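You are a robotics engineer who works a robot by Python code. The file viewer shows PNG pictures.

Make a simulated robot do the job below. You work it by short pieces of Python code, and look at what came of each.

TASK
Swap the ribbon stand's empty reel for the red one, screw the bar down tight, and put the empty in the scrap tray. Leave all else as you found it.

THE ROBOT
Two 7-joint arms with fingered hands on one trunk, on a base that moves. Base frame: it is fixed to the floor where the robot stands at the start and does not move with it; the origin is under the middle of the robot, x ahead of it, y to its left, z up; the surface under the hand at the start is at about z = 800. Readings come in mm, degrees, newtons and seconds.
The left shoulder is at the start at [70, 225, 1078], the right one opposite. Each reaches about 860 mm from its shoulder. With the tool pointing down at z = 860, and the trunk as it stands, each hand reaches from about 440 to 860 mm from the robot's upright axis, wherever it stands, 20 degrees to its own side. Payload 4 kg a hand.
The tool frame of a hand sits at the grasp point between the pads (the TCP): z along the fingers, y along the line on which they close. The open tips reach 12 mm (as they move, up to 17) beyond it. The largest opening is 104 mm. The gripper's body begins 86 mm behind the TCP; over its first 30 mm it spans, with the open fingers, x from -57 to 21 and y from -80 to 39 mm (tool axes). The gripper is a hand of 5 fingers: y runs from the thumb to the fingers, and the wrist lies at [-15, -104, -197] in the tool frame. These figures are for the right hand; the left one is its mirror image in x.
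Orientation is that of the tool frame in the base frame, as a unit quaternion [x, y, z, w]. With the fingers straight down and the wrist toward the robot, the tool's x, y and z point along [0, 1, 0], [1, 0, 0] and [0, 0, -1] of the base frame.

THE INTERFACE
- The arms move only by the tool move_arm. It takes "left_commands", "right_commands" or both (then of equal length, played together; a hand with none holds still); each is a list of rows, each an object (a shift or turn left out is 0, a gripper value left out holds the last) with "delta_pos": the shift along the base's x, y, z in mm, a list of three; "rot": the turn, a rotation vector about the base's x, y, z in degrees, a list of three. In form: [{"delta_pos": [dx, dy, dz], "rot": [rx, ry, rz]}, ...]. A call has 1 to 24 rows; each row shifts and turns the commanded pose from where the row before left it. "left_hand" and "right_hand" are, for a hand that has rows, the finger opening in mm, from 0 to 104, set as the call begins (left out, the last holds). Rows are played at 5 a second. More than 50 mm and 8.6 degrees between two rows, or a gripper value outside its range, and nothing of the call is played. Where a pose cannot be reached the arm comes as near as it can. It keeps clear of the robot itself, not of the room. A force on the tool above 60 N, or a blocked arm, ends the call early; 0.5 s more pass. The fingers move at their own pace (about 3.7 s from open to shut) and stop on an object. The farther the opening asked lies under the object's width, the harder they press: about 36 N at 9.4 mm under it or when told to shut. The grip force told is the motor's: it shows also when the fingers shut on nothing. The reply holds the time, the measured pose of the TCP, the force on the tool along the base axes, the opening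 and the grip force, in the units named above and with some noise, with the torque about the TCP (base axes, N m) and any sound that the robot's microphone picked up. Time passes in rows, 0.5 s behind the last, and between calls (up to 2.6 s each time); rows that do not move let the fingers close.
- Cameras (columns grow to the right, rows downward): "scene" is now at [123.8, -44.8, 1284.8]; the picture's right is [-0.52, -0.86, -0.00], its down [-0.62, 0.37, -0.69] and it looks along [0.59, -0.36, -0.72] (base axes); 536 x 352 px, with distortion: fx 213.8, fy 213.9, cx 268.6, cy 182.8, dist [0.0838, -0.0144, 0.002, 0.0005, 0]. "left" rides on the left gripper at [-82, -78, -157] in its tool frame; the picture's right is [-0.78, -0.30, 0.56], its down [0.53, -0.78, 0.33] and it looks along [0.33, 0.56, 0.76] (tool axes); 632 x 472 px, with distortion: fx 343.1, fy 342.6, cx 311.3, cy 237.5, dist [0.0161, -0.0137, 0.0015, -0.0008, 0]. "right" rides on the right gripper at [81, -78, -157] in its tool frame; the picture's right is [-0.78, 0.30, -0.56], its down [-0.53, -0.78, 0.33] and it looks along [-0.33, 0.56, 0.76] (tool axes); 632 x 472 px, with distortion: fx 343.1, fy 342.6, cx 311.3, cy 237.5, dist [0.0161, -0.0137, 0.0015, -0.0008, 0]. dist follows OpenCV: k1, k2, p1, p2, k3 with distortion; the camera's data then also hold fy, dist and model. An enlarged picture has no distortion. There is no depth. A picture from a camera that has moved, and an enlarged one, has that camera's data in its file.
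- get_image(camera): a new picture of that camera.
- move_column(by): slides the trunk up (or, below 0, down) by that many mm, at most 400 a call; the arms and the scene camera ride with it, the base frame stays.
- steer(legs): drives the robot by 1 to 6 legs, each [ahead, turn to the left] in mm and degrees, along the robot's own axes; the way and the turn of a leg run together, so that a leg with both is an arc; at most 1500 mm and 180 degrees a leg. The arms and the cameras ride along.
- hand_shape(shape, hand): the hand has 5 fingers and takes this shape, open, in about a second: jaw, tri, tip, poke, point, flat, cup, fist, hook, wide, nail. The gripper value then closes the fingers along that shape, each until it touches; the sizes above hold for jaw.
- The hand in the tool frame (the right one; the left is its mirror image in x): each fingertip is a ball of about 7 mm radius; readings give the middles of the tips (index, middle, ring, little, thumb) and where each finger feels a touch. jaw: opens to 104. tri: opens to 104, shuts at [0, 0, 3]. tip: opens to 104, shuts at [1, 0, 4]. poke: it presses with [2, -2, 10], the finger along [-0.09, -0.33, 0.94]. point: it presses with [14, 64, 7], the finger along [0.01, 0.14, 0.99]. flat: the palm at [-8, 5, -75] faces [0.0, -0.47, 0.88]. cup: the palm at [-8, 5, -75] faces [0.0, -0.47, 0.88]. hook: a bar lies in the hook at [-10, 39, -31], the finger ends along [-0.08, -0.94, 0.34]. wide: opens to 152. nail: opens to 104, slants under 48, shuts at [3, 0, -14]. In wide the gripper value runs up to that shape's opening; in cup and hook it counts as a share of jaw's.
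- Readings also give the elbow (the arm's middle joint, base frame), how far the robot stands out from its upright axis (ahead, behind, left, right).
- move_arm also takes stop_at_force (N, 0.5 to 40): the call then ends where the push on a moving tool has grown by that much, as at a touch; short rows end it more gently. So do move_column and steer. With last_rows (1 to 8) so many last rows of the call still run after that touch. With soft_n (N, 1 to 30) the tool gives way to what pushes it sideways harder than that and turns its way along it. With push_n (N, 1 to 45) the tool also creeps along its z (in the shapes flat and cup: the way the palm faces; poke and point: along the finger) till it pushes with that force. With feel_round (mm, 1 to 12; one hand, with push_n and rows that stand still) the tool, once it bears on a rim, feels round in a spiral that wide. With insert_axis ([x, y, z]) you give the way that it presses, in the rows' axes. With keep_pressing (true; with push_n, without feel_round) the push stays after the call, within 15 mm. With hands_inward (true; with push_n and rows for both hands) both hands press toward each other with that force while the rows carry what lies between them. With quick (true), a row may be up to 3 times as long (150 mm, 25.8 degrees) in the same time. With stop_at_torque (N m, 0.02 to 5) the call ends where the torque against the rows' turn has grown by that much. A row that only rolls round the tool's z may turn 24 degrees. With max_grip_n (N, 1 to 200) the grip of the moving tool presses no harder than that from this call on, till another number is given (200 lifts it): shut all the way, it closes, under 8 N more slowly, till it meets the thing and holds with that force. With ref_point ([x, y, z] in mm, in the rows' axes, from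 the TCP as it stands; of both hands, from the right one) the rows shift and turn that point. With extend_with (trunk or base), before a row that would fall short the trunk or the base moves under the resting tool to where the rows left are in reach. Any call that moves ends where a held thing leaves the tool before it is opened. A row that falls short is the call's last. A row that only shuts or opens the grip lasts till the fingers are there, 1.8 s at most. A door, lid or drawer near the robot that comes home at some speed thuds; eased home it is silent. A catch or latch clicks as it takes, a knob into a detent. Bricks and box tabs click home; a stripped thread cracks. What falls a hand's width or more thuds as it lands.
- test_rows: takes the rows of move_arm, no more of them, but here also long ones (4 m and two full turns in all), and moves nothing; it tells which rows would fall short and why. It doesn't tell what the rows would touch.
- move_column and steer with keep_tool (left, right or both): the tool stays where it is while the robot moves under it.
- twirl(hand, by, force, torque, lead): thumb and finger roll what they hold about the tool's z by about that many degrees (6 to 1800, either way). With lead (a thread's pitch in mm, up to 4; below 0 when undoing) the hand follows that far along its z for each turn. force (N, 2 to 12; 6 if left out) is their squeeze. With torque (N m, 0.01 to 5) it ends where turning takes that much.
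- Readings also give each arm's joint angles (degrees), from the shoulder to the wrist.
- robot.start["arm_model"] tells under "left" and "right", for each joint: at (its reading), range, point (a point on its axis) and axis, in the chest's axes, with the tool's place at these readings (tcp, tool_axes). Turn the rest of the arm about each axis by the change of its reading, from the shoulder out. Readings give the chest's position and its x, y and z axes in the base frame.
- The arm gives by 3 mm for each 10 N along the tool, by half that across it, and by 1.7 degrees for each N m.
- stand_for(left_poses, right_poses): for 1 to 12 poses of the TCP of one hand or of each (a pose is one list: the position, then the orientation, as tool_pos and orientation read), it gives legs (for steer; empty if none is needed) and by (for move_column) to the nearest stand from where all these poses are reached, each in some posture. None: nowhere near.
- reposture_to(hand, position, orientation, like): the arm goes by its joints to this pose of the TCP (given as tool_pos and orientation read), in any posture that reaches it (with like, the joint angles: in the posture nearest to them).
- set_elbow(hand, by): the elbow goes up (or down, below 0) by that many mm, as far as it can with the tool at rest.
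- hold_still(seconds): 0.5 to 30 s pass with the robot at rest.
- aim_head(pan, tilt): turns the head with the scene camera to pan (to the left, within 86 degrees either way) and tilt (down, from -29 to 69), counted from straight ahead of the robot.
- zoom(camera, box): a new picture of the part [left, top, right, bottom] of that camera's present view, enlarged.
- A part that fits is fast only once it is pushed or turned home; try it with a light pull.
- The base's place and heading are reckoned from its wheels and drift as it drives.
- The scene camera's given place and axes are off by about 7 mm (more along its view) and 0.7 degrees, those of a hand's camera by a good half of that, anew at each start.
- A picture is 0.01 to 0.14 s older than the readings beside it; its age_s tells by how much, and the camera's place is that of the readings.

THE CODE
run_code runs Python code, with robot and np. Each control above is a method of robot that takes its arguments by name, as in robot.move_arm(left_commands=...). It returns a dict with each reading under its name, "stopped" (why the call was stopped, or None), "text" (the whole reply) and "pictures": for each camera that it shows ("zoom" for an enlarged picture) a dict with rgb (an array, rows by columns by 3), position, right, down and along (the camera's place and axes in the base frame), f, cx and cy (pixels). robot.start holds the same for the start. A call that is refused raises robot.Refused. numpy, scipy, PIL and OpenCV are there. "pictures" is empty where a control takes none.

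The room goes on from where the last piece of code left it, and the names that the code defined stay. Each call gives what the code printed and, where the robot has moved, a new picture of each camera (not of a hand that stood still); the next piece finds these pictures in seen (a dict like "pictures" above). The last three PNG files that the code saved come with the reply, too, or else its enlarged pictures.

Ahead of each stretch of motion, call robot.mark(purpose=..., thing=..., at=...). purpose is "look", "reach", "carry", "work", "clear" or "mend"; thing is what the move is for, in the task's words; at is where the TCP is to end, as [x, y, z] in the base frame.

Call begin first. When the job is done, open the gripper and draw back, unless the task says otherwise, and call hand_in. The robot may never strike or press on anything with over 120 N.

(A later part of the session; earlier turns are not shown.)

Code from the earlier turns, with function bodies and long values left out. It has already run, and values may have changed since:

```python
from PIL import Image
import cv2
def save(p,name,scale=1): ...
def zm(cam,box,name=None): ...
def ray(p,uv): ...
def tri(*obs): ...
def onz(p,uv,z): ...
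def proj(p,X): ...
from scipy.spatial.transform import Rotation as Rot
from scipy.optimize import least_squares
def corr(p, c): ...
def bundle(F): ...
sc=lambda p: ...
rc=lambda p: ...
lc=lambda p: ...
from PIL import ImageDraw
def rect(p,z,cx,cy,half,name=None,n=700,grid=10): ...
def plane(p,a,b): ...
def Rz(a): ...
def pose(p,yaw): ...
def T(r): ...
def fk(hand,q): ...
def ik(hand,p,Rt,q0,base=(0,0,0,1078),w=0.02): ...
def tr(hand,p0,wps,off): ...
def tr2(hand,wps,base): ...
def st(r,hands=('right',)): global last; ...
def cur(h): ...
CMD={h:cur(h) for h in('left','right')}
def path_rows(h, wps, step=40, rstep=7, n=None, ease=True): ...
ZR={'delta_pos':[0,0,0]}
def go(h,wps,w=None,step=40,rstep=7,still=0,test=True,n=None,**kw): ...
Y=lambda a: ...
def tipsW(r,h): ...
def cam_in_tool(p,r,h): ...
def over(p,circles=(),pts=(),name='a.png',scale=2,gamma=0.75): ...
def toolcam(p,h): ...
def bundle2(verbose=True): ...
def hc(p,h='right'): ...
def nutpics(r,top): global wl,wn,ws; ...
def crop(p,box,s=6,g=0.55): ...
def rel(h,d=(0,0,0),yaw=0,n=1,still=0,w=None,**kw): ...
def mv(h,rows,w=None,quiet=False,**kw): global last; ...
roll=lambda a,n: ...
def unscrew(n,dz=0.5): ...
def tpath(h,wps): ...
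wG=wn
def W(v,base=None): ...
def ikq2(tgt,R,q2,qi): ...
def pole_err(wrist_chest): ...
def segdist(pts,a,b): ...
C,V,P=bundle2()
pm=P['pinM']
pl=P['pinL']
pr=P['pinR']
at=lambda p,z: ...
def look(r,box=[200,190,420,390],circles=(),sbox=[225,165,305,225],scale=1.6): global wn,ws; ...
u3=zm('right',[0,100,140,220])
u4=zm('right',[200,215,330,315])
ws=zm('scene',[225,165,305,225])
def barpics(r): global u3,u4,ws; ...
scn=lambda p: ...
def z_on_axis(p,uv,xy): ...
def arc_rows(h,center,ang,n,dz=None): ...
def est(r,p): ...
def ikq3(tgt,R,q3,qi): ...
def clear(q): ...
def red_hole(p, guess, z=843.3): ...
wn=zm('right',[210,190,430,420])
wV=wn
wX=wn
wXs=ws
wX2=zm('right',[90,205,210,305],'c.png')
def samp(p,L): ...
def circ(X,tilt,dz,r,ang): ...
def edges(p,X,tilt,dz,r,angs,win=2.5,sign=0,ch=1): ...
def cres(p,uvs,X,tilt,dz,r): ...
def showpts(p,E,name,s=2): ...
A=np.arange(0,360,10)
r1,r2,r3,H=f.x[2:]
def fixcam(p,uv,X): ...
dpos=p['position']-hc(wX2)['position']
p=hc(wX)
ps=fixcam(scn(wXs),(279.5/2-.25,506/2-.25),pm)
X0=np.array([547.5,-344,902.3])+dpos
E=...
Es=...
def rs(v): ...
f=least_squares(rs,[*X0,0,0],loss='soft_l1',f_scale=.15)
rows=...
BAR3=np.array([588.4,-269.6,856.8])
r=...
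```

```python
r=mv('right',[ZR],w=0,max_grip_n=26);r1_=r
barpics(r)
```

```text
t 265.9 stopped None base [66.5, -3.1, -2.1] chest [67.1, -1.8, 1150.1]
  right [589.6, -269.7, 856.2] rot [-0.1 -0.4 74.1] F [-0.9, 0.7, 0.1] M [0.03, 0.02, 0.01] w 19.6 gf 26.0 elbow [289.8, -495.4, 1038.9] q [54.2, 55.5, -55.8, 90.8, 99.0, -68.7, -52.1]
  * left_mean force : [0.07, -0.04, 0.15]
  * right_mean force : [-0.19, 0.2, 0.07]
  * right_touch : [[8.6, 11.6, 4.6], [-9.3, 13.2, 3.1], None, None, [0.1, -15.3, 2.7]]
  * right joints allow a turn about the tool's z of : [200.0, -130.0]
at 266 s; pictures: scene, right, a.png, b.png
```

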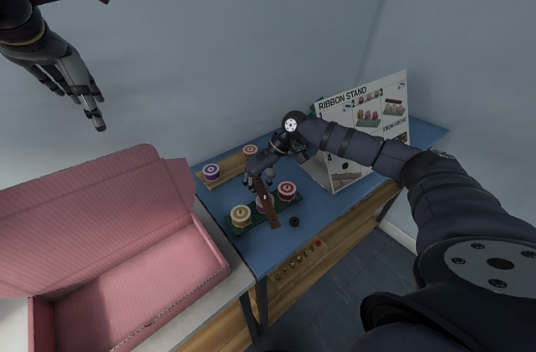

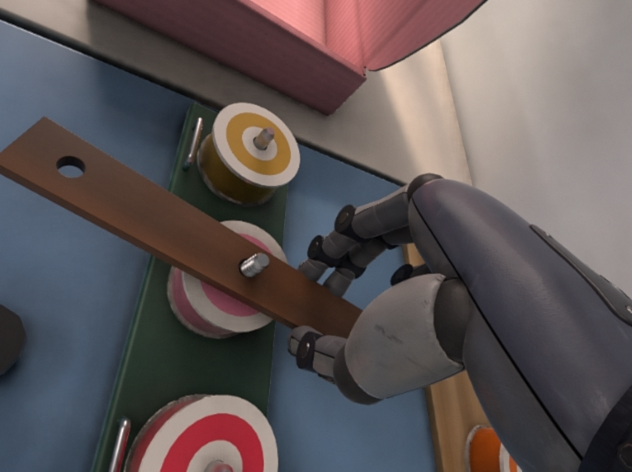

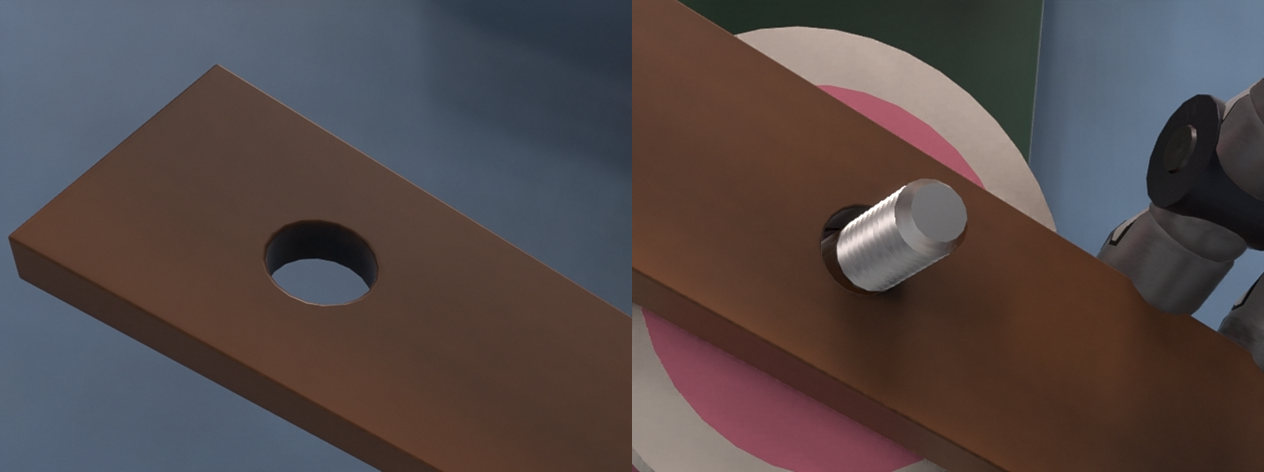

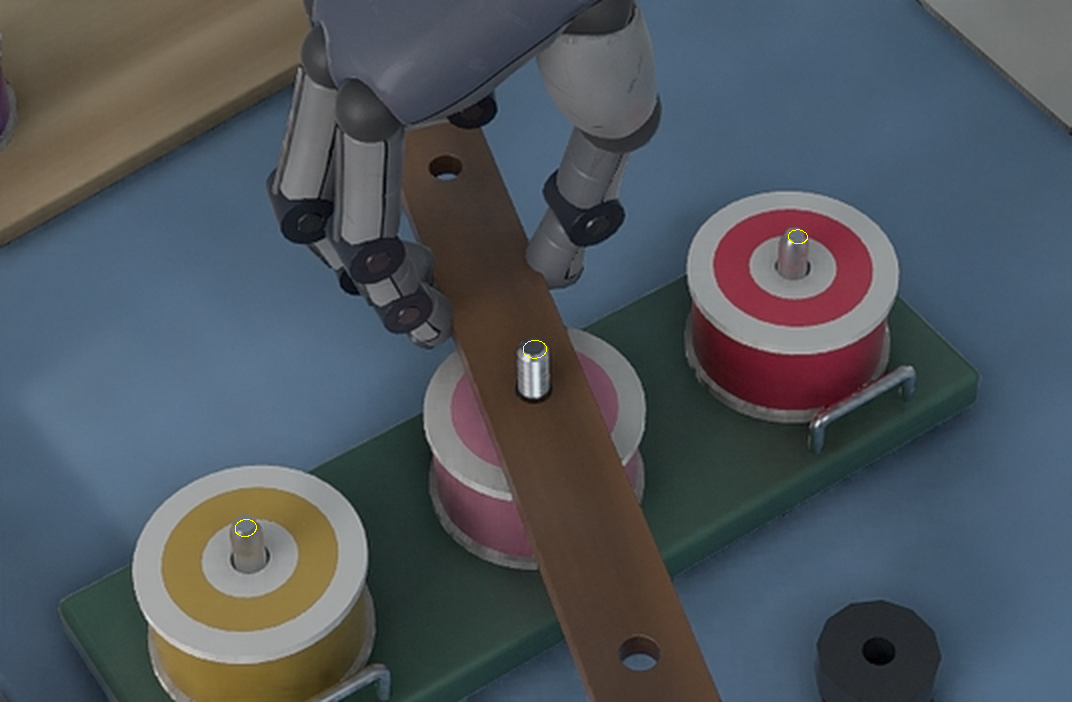

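```python
p=fixcam(hc(u4),(307,208),pm);dpos=p['position']-hc(u4)['position'];p3=hc(u3);p3['position']=p3['position']+dpos
a=onz(p3,(321,262.5),857.3);b=onz(p,(232,249),857.3);print(a,b,np.degrees(np.arctan2((b-a)[0],-(b-a)[1])),dpos,est(r,u4)[1]+dpos)
CMD['right']=(np.array([588.9,-269.9,856.2]),Y(74.1))
PIV=np.array([547.1,-260.0])
robot.mark(purpose='carry',thing='bar',at=[549.5,-302.9,857])
r=mv('right',arc_rows('right',PIV,-50,8,dz=[3,4,4,4,3,1.5,0,0]),stop_at_force=6);r2_=r
barpics(r)
```

```text
[ 463.9 -238.1  857.3] [ 546.6 -259.8  857.3] 75.27971837772981 [1.3 0.1 0.6] [ 589.3 -270.4  856.5]
t 268.1 stopped None base [66.5, -3.1, -2.1] chest [66.9, -1.8, 1150.1]
  right [567.3, -297.6, 877.3] rot [-0.4 -0.4 24.1] F [-1.4, -0.5, -0.7] M [0.01, -0.02, 0.02] w 19.8 gf 26.1 elbow [222.7, -535.5, 1068.6] q [48.4, 69.1, -54.9, 115.1, 64.2, -56.1, 18.4]
  * right_touch : [[6.9, 11.4, 3.2], [-9.1, 12.8, 2.9], None, None, [0.2, -15.1, 2.4]]
  * right joints allow a turn about the tool's z of : [140.0, -190.0]
at 268 s; pictures: scene, right, a.png, b.png
```

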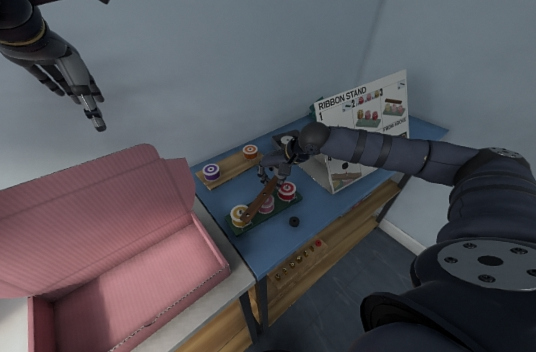

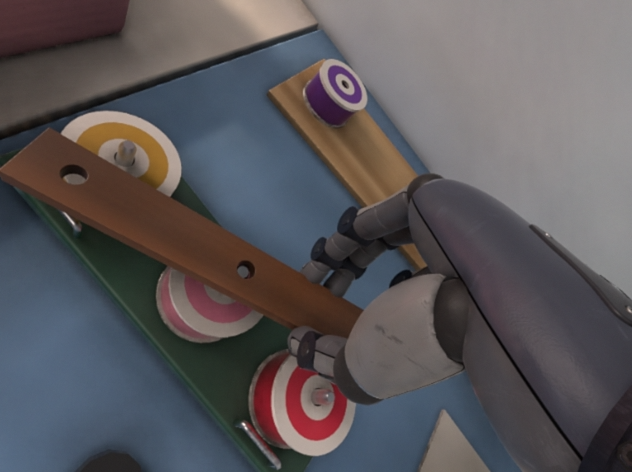

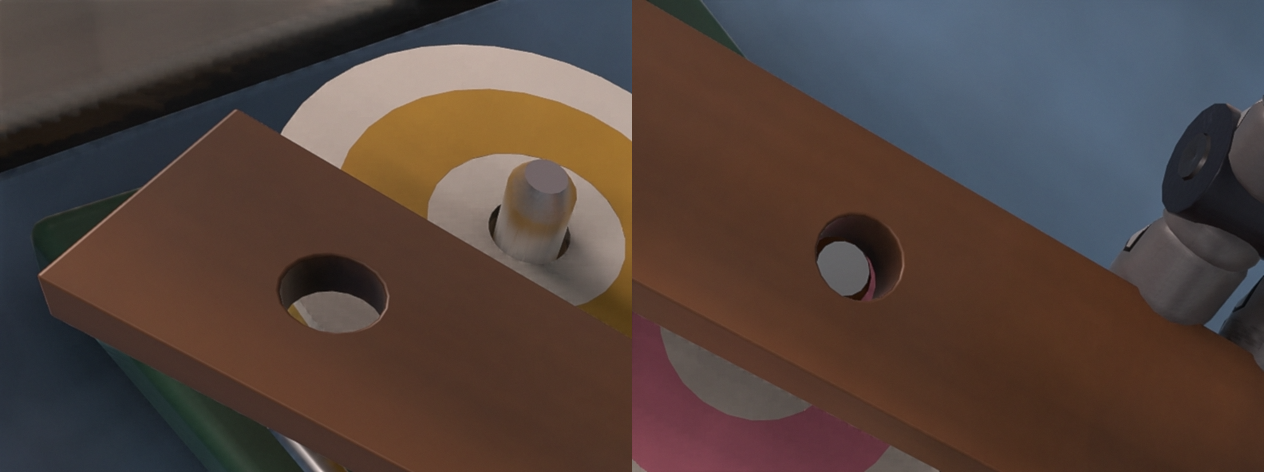

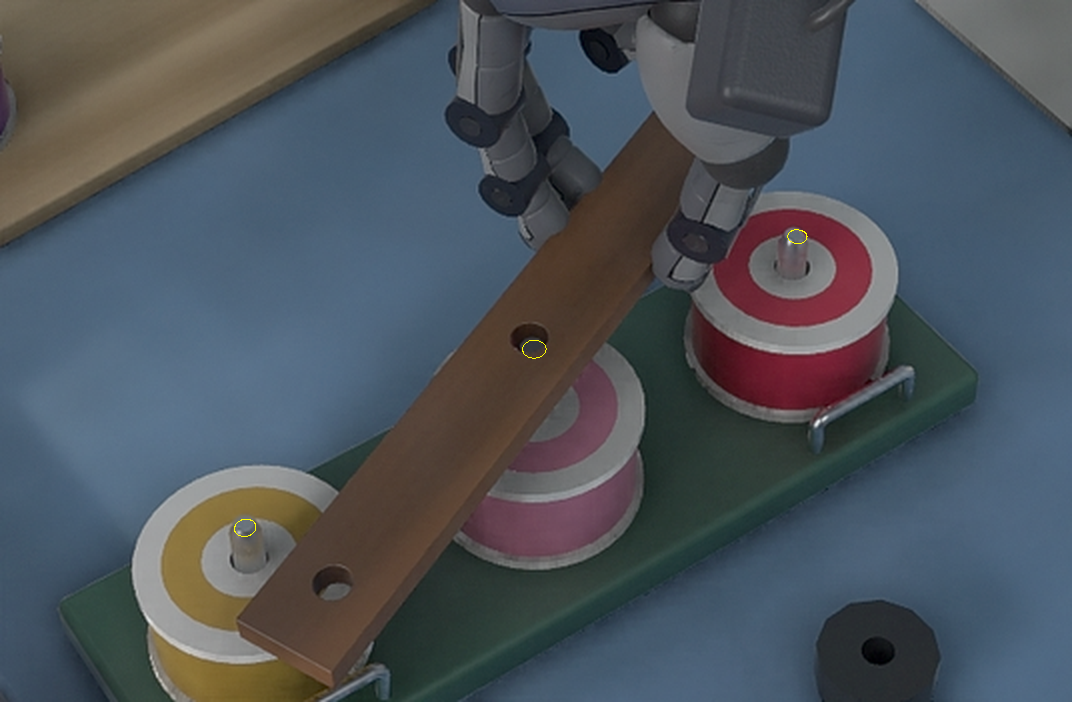

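```python
def fix2(obs):
    # shift of the camera position that best explains known points
    A=np.eye(3)*0.05;b=np.zeros(3)
    for p,uv,X in obs:
        o,d=ray(p,uv);M=np.eye(3)-np.outer(d,d);A+=M;b+=M@(X-o)
    return np.linalg.solve(A,b)
def sh(p,d): q=dict(p);q['position']=np.array(p['position'])+d;return q
dh=fix2([(hc(u3),(546,176.5),pl),(hc(u4),(212,268),pm)]);ds=fix2([(scn(ws),(121.8,261.8),pl),(scn(ws),(397,116.5),pr)]);print(dh,ds)
hL=tri((sh(hc(u3),dh),(333,293)),(sh(scn(ws),ds),(166.3,291.3)));hM=tri((sh(hc(u4),dh),(228,257)),(sh(scn(ws),ds),(264.5,168.8)))
print(hL,hM);d=hM[0]-hL[0];print(np.linalg.norm(d),'yaw',np.degrees(np.arctan2(d[0],-d[1])),'droop',np.degrees(np.arcsin(d[2]/85)))
print(z_on_axis(sh(scn(ws),ds),(264.5,168.8),pm),z_on_axis(sh(hc(u4),dh),(228,257),pm),est(r,u4)[1]+dh,CMD['right'][0])
```

```text
[ 0.8  1.  -0.8] [-1.2  0.2 -0.1]
(array([ 512.7, -182.7,  870.2]), array([0.2, 0.2])) (array([ 548.6, -260.2,  874.9]), array([0.1, 0.1]))
85.50038462120342 yaw 24.860054129705716 droop 3.211665899177486
[ 547.5 -259.4  876.6] [ 547.1 -260.1  877.5] [ 567.5 -299.   877.2] [ 566.4 -298.4  875.7]
at 268 s; pictures: none, as the robot has not moved
```

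```python
def pivot_rows(h,piv,Rs,shifts):
    p0,Rt=CMD[h];rows=[];pp=p0;Rp=Rot.identity()
    for R,s in zip(Rs,shifts):
        p=piv+R.apply(p0-piv)+s
        rows.append({'delta_pos':[float(x) for x in p-pp],'rot':[float(x) for x in (R*Rp.inv()).as_rotvec(degrees=True)]});pp,Rp=p,R
    return rows
piv=np.array([548.2,-260.0,872.])-(np.array([567.4,-298.5,877.2])-CMD['right'][0])
ax=Rz(24.5).apply([1,0,0])
tl=[1.7,3.3,3.3,3.3,3.3,3.3];yw=[-3,-7,-12,-17,-21,-23.3]
rows=pivot_rows('right',piv,[Rz(y)*Rot.from_rotvec(ax*t,degrees=True) for t,y in zip(tl,yw)],[np.array([-0.9,0,0.6])]*6)
r=mv('right',rows,stop_at_force=5);r3_=r
barpics(r)
```

```text
t 269.8 stopped None base [66.5, -3.1, -2.1] chest [67.0, -1.3, 1149.6]
  right [549.3, -304.8, 875.3] rot [ 2.8 -0.2  1. ] F [0.0, -0.4, -0.3] M [-0.05, -0.04, 0.0] w 19.8 gf 26.0 elbow [212.1, -538.6, 1069.1] q [46.2, 71.1, -55.5, 123.1, 48.5, -63.3, 51.9]
  * right_touch : [[6.7, 13.0, 4.2], [-9.3, 11.8, 3.0], None, None, [-0.1, -15.2, 2.9]]
  * right joints allow a turn about the tool's z of : [120.0, -210.0]
at 270 s; pictures: scene, right, a.png, b.png
```

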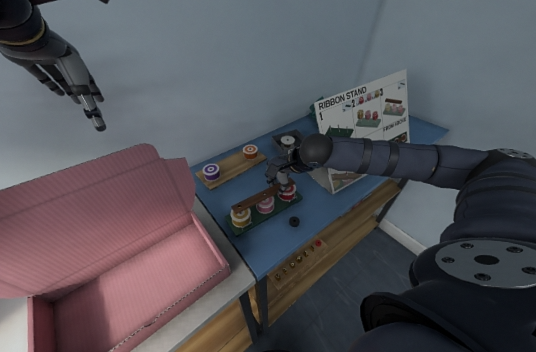

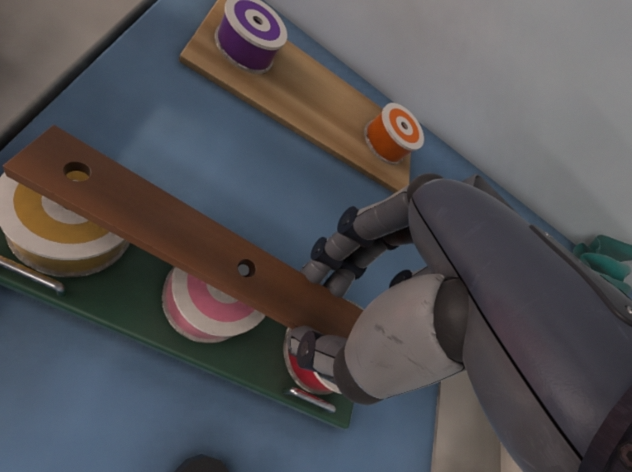

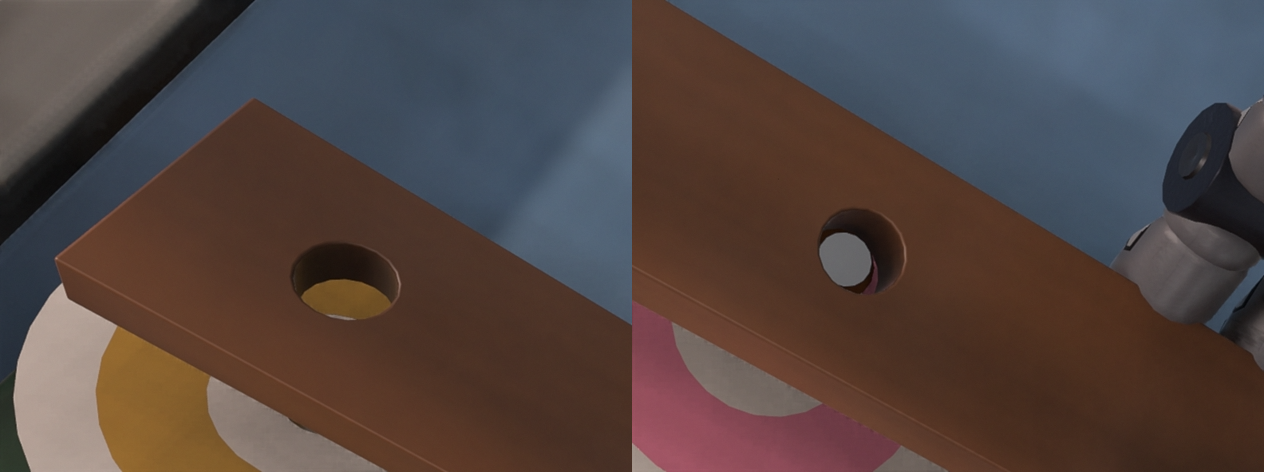

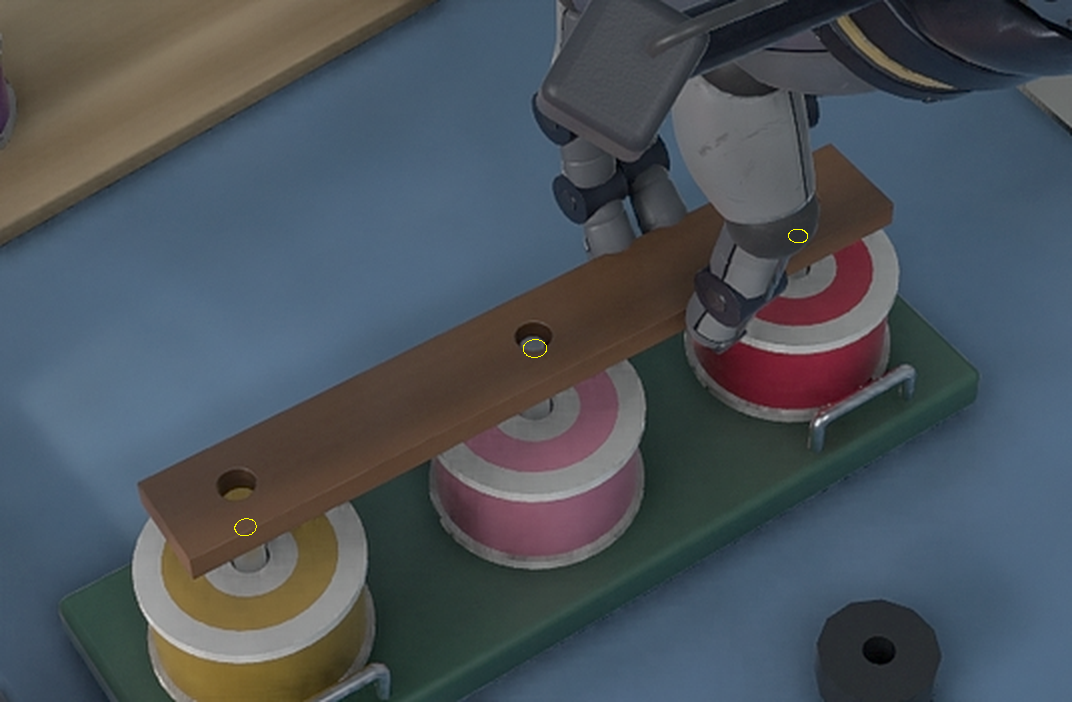

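```python
dh=fix2([(hc(u4),(213,259.5),pm),(hc(seen['right']),(258,20),P['purple']),(hc(seen['right']),(404.5,125),P['orange'])]);ds=fix2([(scn(ws),(266.6,172.4),pm)]);print(dh,ds)
dh=fix2([(hc(u4),(213,259.5),pm)]);print(dh)
hL=tri((sh(hc(u3),dh),(345.5,281)),(sh(scn(ws),ds),(118.3,242)));hM=tri((sh(hc(u4),dh),(230,251)),(sh(scn(ws),ds),(266.6,167.6)))
print(hL,hM);d=hM[0]-hL[0];print(np.linalg.norm(d),'yaw',np.degrees(np.arctan2(d[0],-d[1])),'droop',np.degrees(np.arcsin(d[2]/85)))
print('L',z_on_axis(sh(scn(ws),ds),(118.3,242),pl),z_on_axis(sh(hc(u3),dh),(345.5,281),pl),pl)
print('M',z_on_axis(sh(scn(ws),ds),(266.6,167.6),pm),z_on_axis(sh(hc(u4),dh),(230,251),pm),pm)
print('RF',z_on_axis(sh(scn(ws),ds),(446,101),P['barRF']),P['barRF'],'RB',z_on_axis(sh(scn(ws),ds),(416,72),P['barRB']),P['barRB'])
```

```text
[ 0.2 -0.7  0.7] [-0.6  0.1 -0.5]
[ 0.4 -0.5  0.3]
(array([ 547. , -175.5,  876. ]), array([0.1, 0.1])) (array([ 547.7, -260.6,  876.4]), array([0.1, 0.1]))
85.08169475717408 yaw 0.5098153682228553 droop 0.27082759261217315
L [ 544.8 -174.8  878.7] [ 545.8 -176.3  878.7] [ 544.8 -174.9  863. ]
M [ 547.1 -260.   877.3] [ 547.  -260.4  877.8] [ 547.1 -260.   873.6]
RF [ 536.  -365.9  875.8] [ 536.4 -365.4  857.8] RB [ 562.9 -366.1  875.3] [ 564.  -364.7  857.5]
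at 270 s; pictures: none, as the robot has not moved
```

```python
rows=[{'delta_pos':[0.3,0.5,-2],'rot':[0,0,0.7]}]+[{'delta_pos':[0,0,-2.2]}]*8
r=mv('right',rows,stop_at_force=4);r4_=r
barpics(r)
```

```text
t 271.9 stopped None base [66.5, -3.1, -2.1] chest [66.9, -1.2, 1149.6]
  right [549.7, -300.8, 857.5] rot [ 3.  -0.2  1.5] F [0.7, -0.9, 0.4] M [-0.01, 0.04, 0.03] w 19.8 gf 26.2 elbow [211.1, -537.1, 1067.8] q [44.1, 70.4, -56.5, 122.0, 46.1, -61.0, 52.0]
  * right_touch : [[7.1, 13.3, 4.2], [-9.2, 12.1, 3.0], None, None, [0.1, -14.7, 3.0]]
  * right joints allow a turn about the tool's z of : [120.0, -210.0]
at 272 s; pictures: scene, right, a.png, b.png
```

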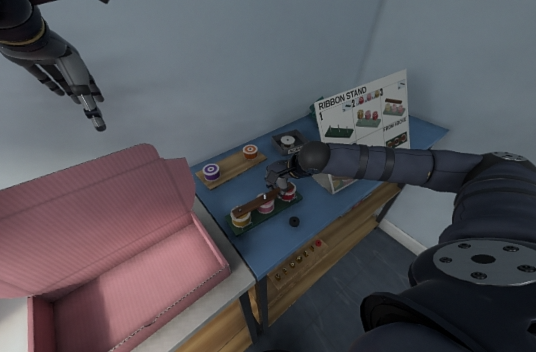

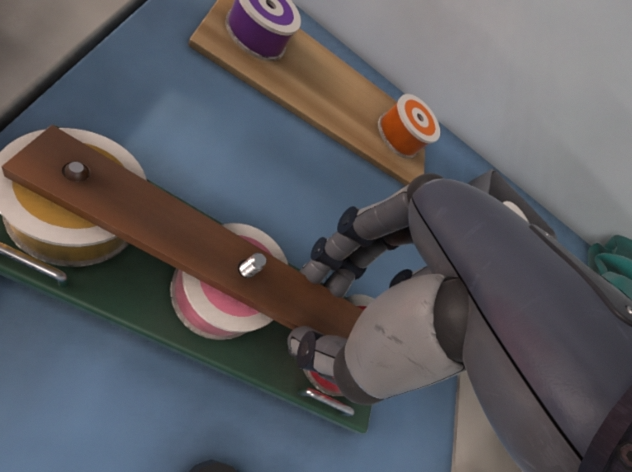

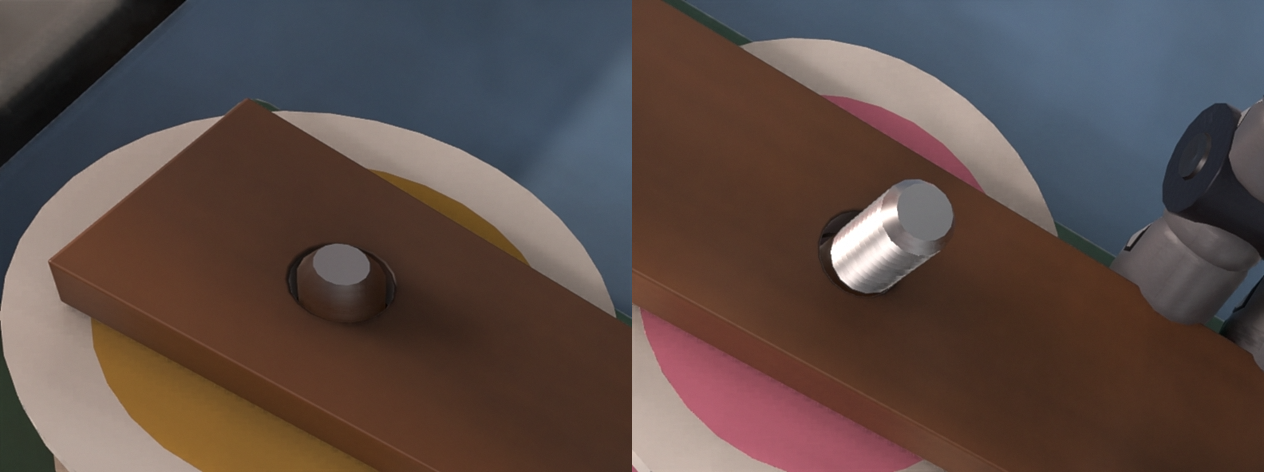

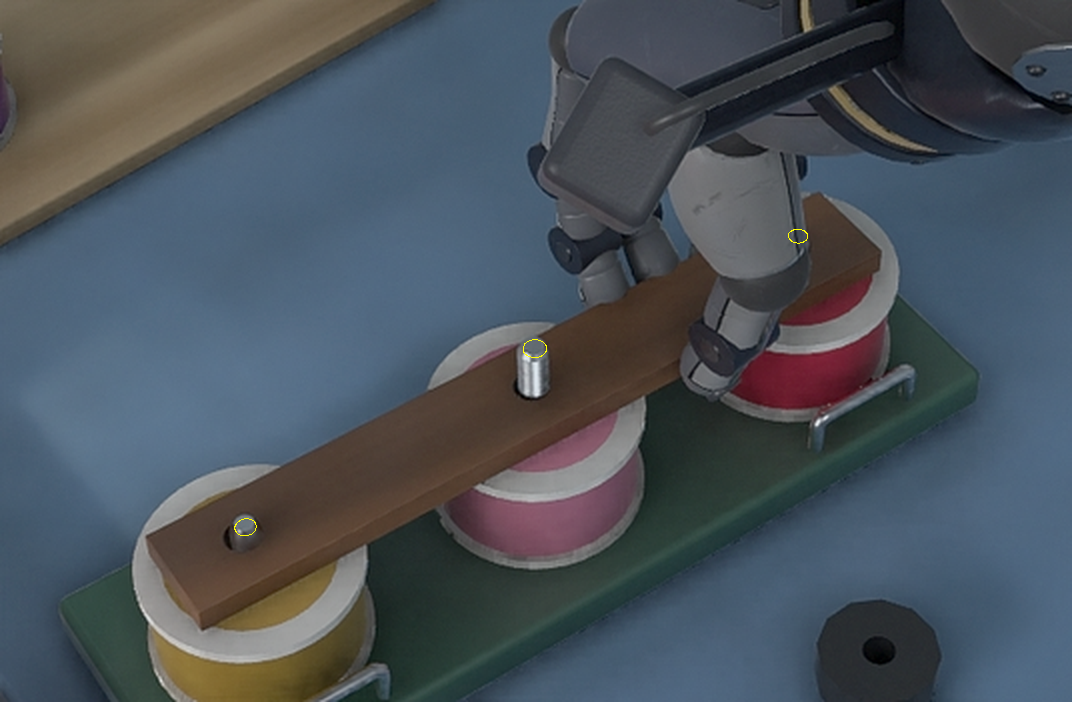

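```python
vs=np.array([onz(hc(wG),uv,816.6) for uv in [(284,149),(313,152),(340,173),(354,203),(354,237),(338,266),(310,282)]]);c0=onz(hc(wG),(296,213.5),816.6)
an=np.degrees(np.arctan2(*(vs-c0)[:,[1,0]].T));print(an%30,np.linalg.norm(vs-c0,axis=1))
va=np.degrees(np.angle(np.exp(1j*np.radians(an*12)).mean()))/12;yawN=va+15+30*round((72-va-15)/30);print(yawN)
CMD['right']=(np.array([549.3,-302.3,856.3]),CMD['right'][1])
robot.mark(purpose='clear',thing='bar',at=[540,-302,893])
r=mv('right',[ZR,{'delta_pos':[0,0,12],'rot':[-1.5,0,0]},{'delta_pos':[-3,0,18],'rot':[-1.5,0,0]},{'delta_pos':[-8,0,8],'rot':[0,0,8]}],w=46,quiet=True)
NUT=np.array([454.6,-304.7,815.2])
robot.mark(purpose='reach',thing='nut',at=list(NUT))
r=robot.hand_shape(shape='tip',hand='right');st(r)
k1=zm('right',[0,130,380,400],'c.png')
CMD['right']=(CMD['right'][0],cur('right')[1])
r=go('right',[((500,-303,892),Y(45)),((460,-304.5,872),Y(yawN-2)),(NUT+[0,0,25],Y(yawN)),(NUT+[0,0,7],Y(yawN))],w=48,step=20,rstep=6.5);r5_=r
look(r,box=[230,200,410,370],circles=[(P['nutT'],16),(P['nutT'],4.2)],sbox=[255,195,315,240]);print(*est(r,wn))
```

```text
[16.6 18.5 16.9 17.4 17.3 17.4 17.7] [15.8 16.  16.  16.  16.2 16.3 16.3]
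62.38288141746261
274.0 None [539.0, -301.9, 894.9] [-0.1 -0.1  9.7] F [0.9, -1.0, 0.3] M [-0.02, 0.02, -0.01] w 46.4 gf 0.0 {}
t 274.9 stopped None base [66.5, -3.1, -2.1] chest [66.9, -1.2, 1149.6]
  right [539.2, -302.0, 894.6] rot [-0.1 -0.1  9.7] F [-0.5, 1.1, 0.2] M [-0.04, 0.0, 0.02] w 99.4 gf 0.2 elbow [209.1, -542.0, 1083.0] q [48.1, 73.1, -54.4, 124.8, 54.5, -63.0, 41.4]
t 278.1 stopped None base [66.5, -3.1, -2.1] chest [66.9, -1.2, 1149.6]
  right [455.3, -305.1, 821.8] rot [ 0.1 -0.1 62.2] F [-0.2, 0.1, 0.9] M [-0.03, 0.01, 0.03] w 48.0 gf 0.1 elbow [161.0, -556.9, 1107.3] q [37.2, 82.3, -58.7, 118.1, 98.5, -43.6, -41.3]
  * right joints allow a turn about the tool's z of : [120.0, -170.0]
tips [[469.3, -277.0, 817.5], [461.2, -312.2, 869.1], [440.3, -333.4, 818.8]]
[ 455.3 -305.1  821.8] [ 455.3 -303.6  822.2]
at 278 s; pictures: scene, right, c.png, a.png, b.png
```

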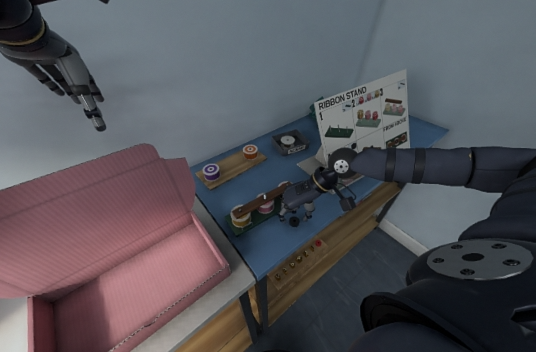

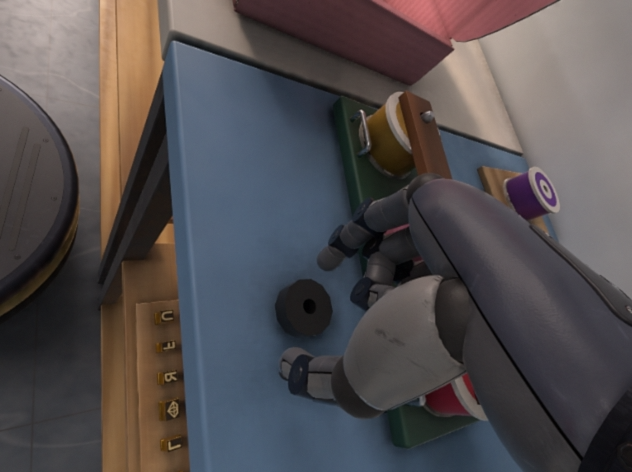

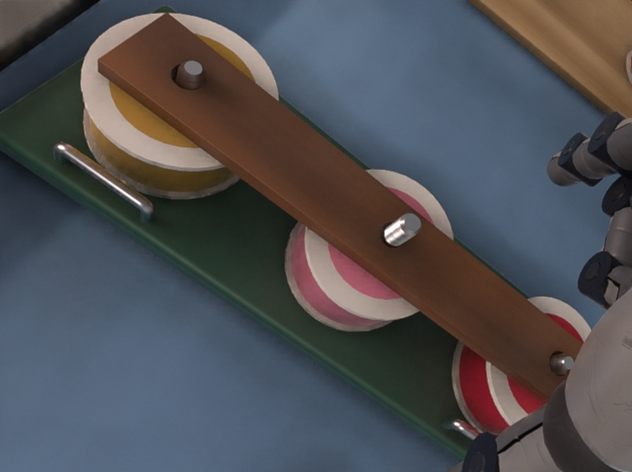

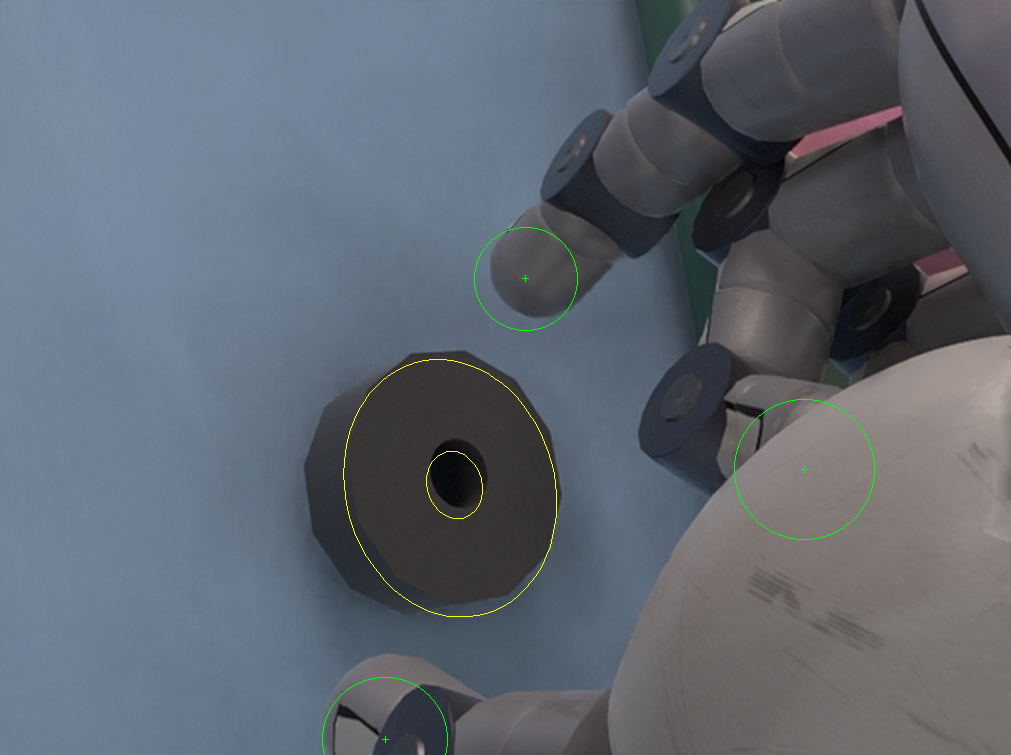

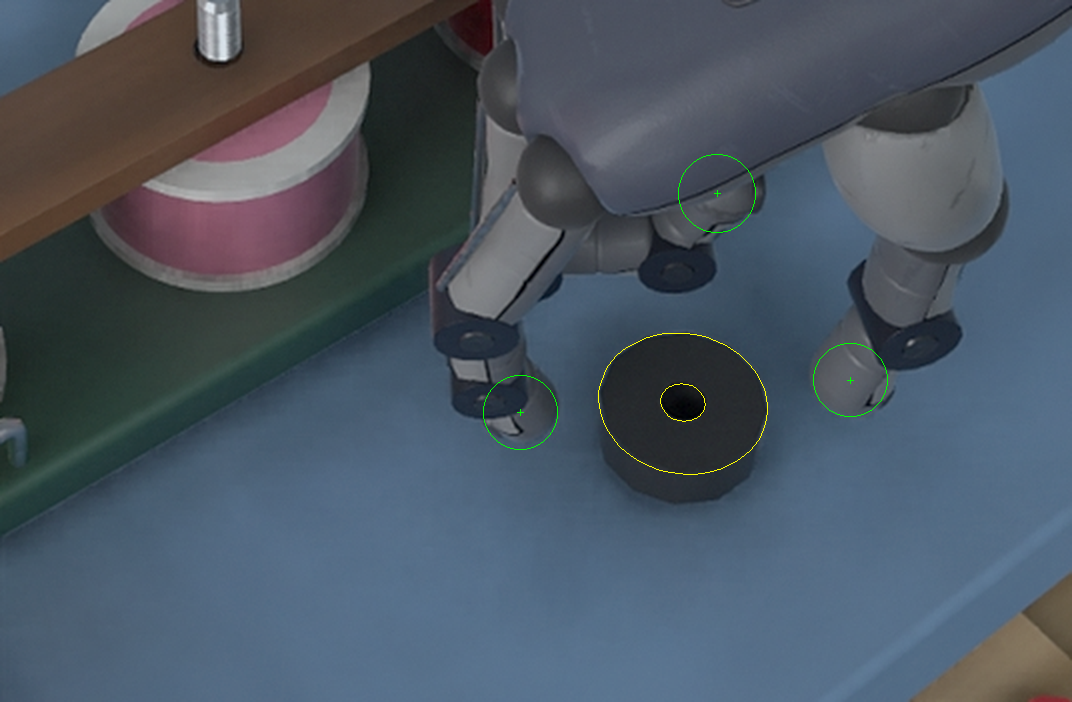

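```python
r=mv('right',[{'delta_pos':[-0.3,0,-4]},{'delta_pos':[0,0,-3.2]}],stop_at_force=3,quiet=True)
r=mv('right',[ZR],w=0,max_grip_n=8);r6_=r
n0=zm('right',[260,250,380,350],'c.png')
assert 20<r['right_gripper_width']<33
robot.mark(purpose='carry',thing='nut',at=[547.1,-260,876])
r=go('right',[((456,-304,850),Y(64)),((480,-292,888),Y(73)),((535,-266,897),Y(89)),((547.1,-260,890),Y(92))],step=22,rstep=6,still=1);r7_=r
look(r,box=[260,250,380,350],circles=[(at(pm,891.7),16),(at(pm,891.7),4.2),(pm,3),(at(pm,857.3),4)],sbox=[238,170,292,210]);print(*est(r,wn))
n1=wn;n1s=ws;n2=zm('right',[280,170,380,250]);n3=zm('right',[170,420,270,472])
```

```text
278.9 None [453.7, -306.1, 813.6] [-0.1 -0.1 62.2] F [-0.5, 0.1, -0.8] M [0.0, -0.01, 0.02] w 48.0 gf 0.1 {}
t 280.8 stopped None base [66.5, -3.1, -2.1] chest [66.9, -1.2, 1149.6]
  right [453.4, -306.2, 813.6] rot [ 0.1 -0.1 62.2] F [0.2, -0.2, -0.2] M [-0.01, -0.02, 0.01] w 28.0 gf 7.7 elbow [164.4, -555.4, 1102.8] q [36.6, 81.9, -59.1, 117.7, 97.9, -42.7, -41.6]
  * left_mean force : [-0.06, 0.06, 0.03]
  * right_mean force : [0.2, -0.21, 0.04]
  * right_touch : [[-0.3, 15.9, 4.2], None, None, None, [-0.4, -14.0, 3.1]]
  * right joints allow a turn about the tool's z of : [160.0, -170.0]
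t 283.1 stopped None base [66.5, -3.1, -2.1] chest [66.8, -1.2, 1149.7]
  right [548.4, -261.1, 887.5] rot [-0.4  0.  92.2] F [0.0, 0.4, -1.3] M [-0.02, -0.02, 0.0] w 27.4 gf 7.6 elbow [291.9, -503.6, 1053.7] q [57.7, 56.8, -56.2, 95.0, 105.9, -79.5, -63.2]
  * right_touch : [[-0.2, 16.7, 4.4], None, None, None, [-0.5, -14.6, 2.7]]
  * right joints allow a turn about the tool's z of : [200.0, -130.0]
tips [[547.3, -240.4, 882.7], [557.2, -263.1, 946.8], [548.8, -280.2, 885.0]]
[ 548.4 -261.1  887.5] [ 547.7 -261.4  890.1]
at 283 s; pictures: scene, right, c.png, a.png, b.png
```

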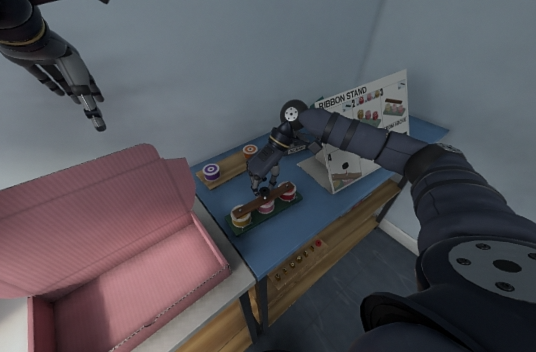

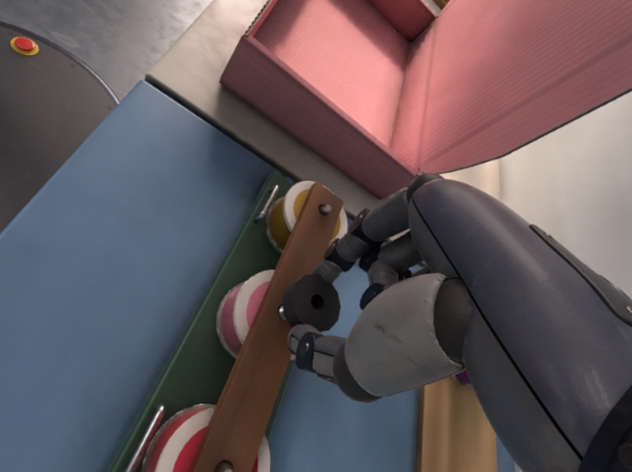

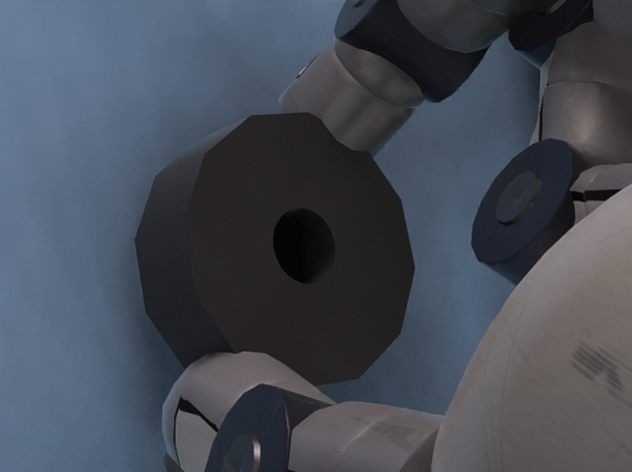

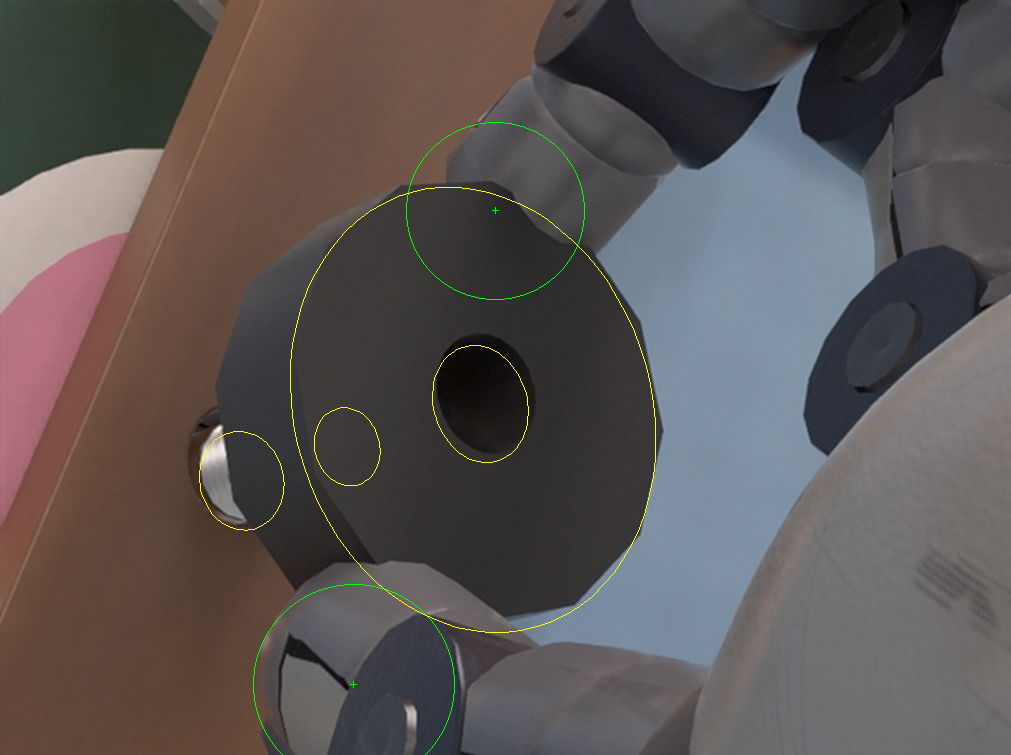

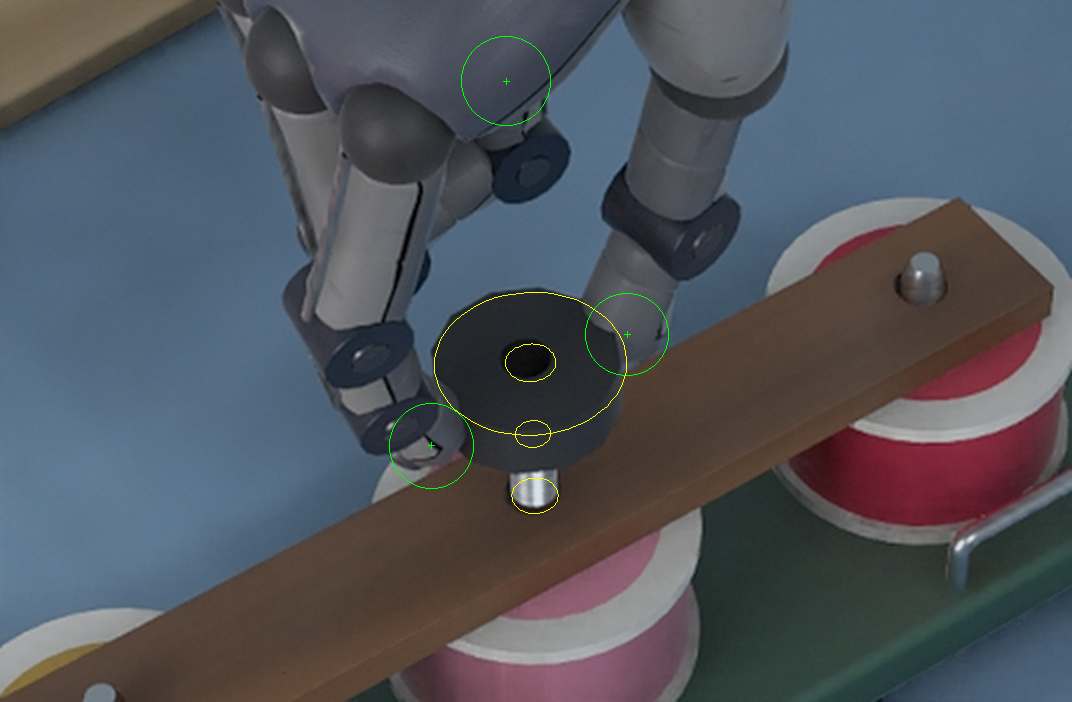

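```python
save(n2,'a.png');save(n3,'b.png')
print(proj(hc(n2),pl),proj(hc(n3),pr))
```

```text
[[304.4 236.1]] [[375.3 426.9]]
at 283 s; pictures: a.png, b.png
```

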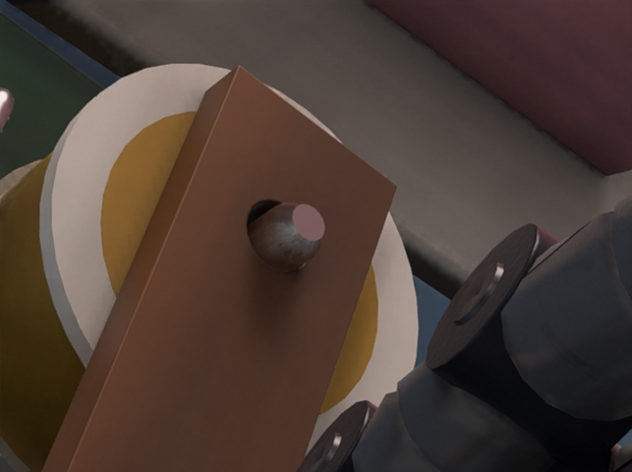

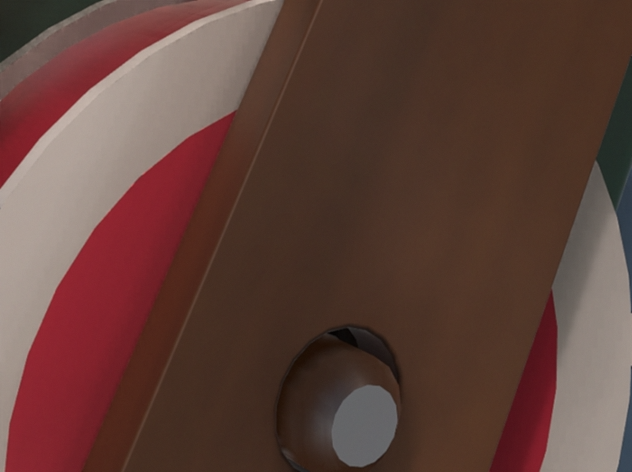

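```python
dh=fix2([(hc(n2),(308.5,222),pl),(hc(n3),(364,425.5),pr)]);ds=fix2([(scn(n1s),(461.5,130.8),pr),(scn(n1s),(49.8,346.5),pl)]);print(dh,ds)
with np.printoptions(precision=2):
    print(*tri((sh(hc(n1),dh),(303.5,245.5)),(sh(scn(n1s),ds),(263.3,179.3))),pm,'tcp',est(r,n1)[1]+dh)
```

```text
[ 1.5 -0.  -2. ] [-1.6  0.6  0.5]
[ 547.78 -259.89  890.93] [0.2 0.2] [ 547.15 -259.99  873.59] tcp [ 549.19 -261.44  888.05]
at 283 s; pictures: none, as the robot has not moved
```

```python
CMD['right']=(np.array([548.4,-261.2,888.4]),Y(92.2))
r=mv('right',[{'delta_pos':[-0.6,-0.1,-1]}]+[{'delta_pos':[0,0,-1.4]}]*11,stop_at_force=2.5);r8_=r
look(r,box=[260,250,380,350],circles=[(at(pm,877.6),16),(at(pm,877.6),4.2),(pm,3)],sbox=[238,170,292,210]);print(*est(r,wn))
```

```text
t 285.9 stopped stopped in row 11 (right hand): the force on the tool changed by as much as was asked; the commanded pose now lies on the row's line, as far along as the tool got base [66.5, -3.1, -2.1] chest [67.4, -1.3, 1149.7]
  right [547.1, -260.9, 876.1] rot [-0.3 -0.1 92.1] F [2.3, -0.5, -0.6] M [0.04, -0.02, 0.02] w 26.6 gf 8.1 elbow [288.6, -502.2, 1046.7] q [56.2, 56.7, -56.5, 94.8, 105.2, -78.2, -64.1]
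  * right_touch : [[0.6, 15.8, 3.6], None, None, None, [-0.7, -14.3, 2.7]]
  * right joints allow a turn about the tool's z of : [200.0, -130.0]
  * stopped in row 11 (right hand) : the force on the tool changed by as much as was asked; the commanded pose now lies on the row's line, as far along as the tool got
tips [[546.7, -240.8, 872.2], [555.8, -263.1, 935.4], [548.4, -281.0, 873.0]]
[ 547.1 -260.9  876.1] [ 547.  -262.1  875.6]
at 286 s; pictures: scene, right, a.png, b.png
```

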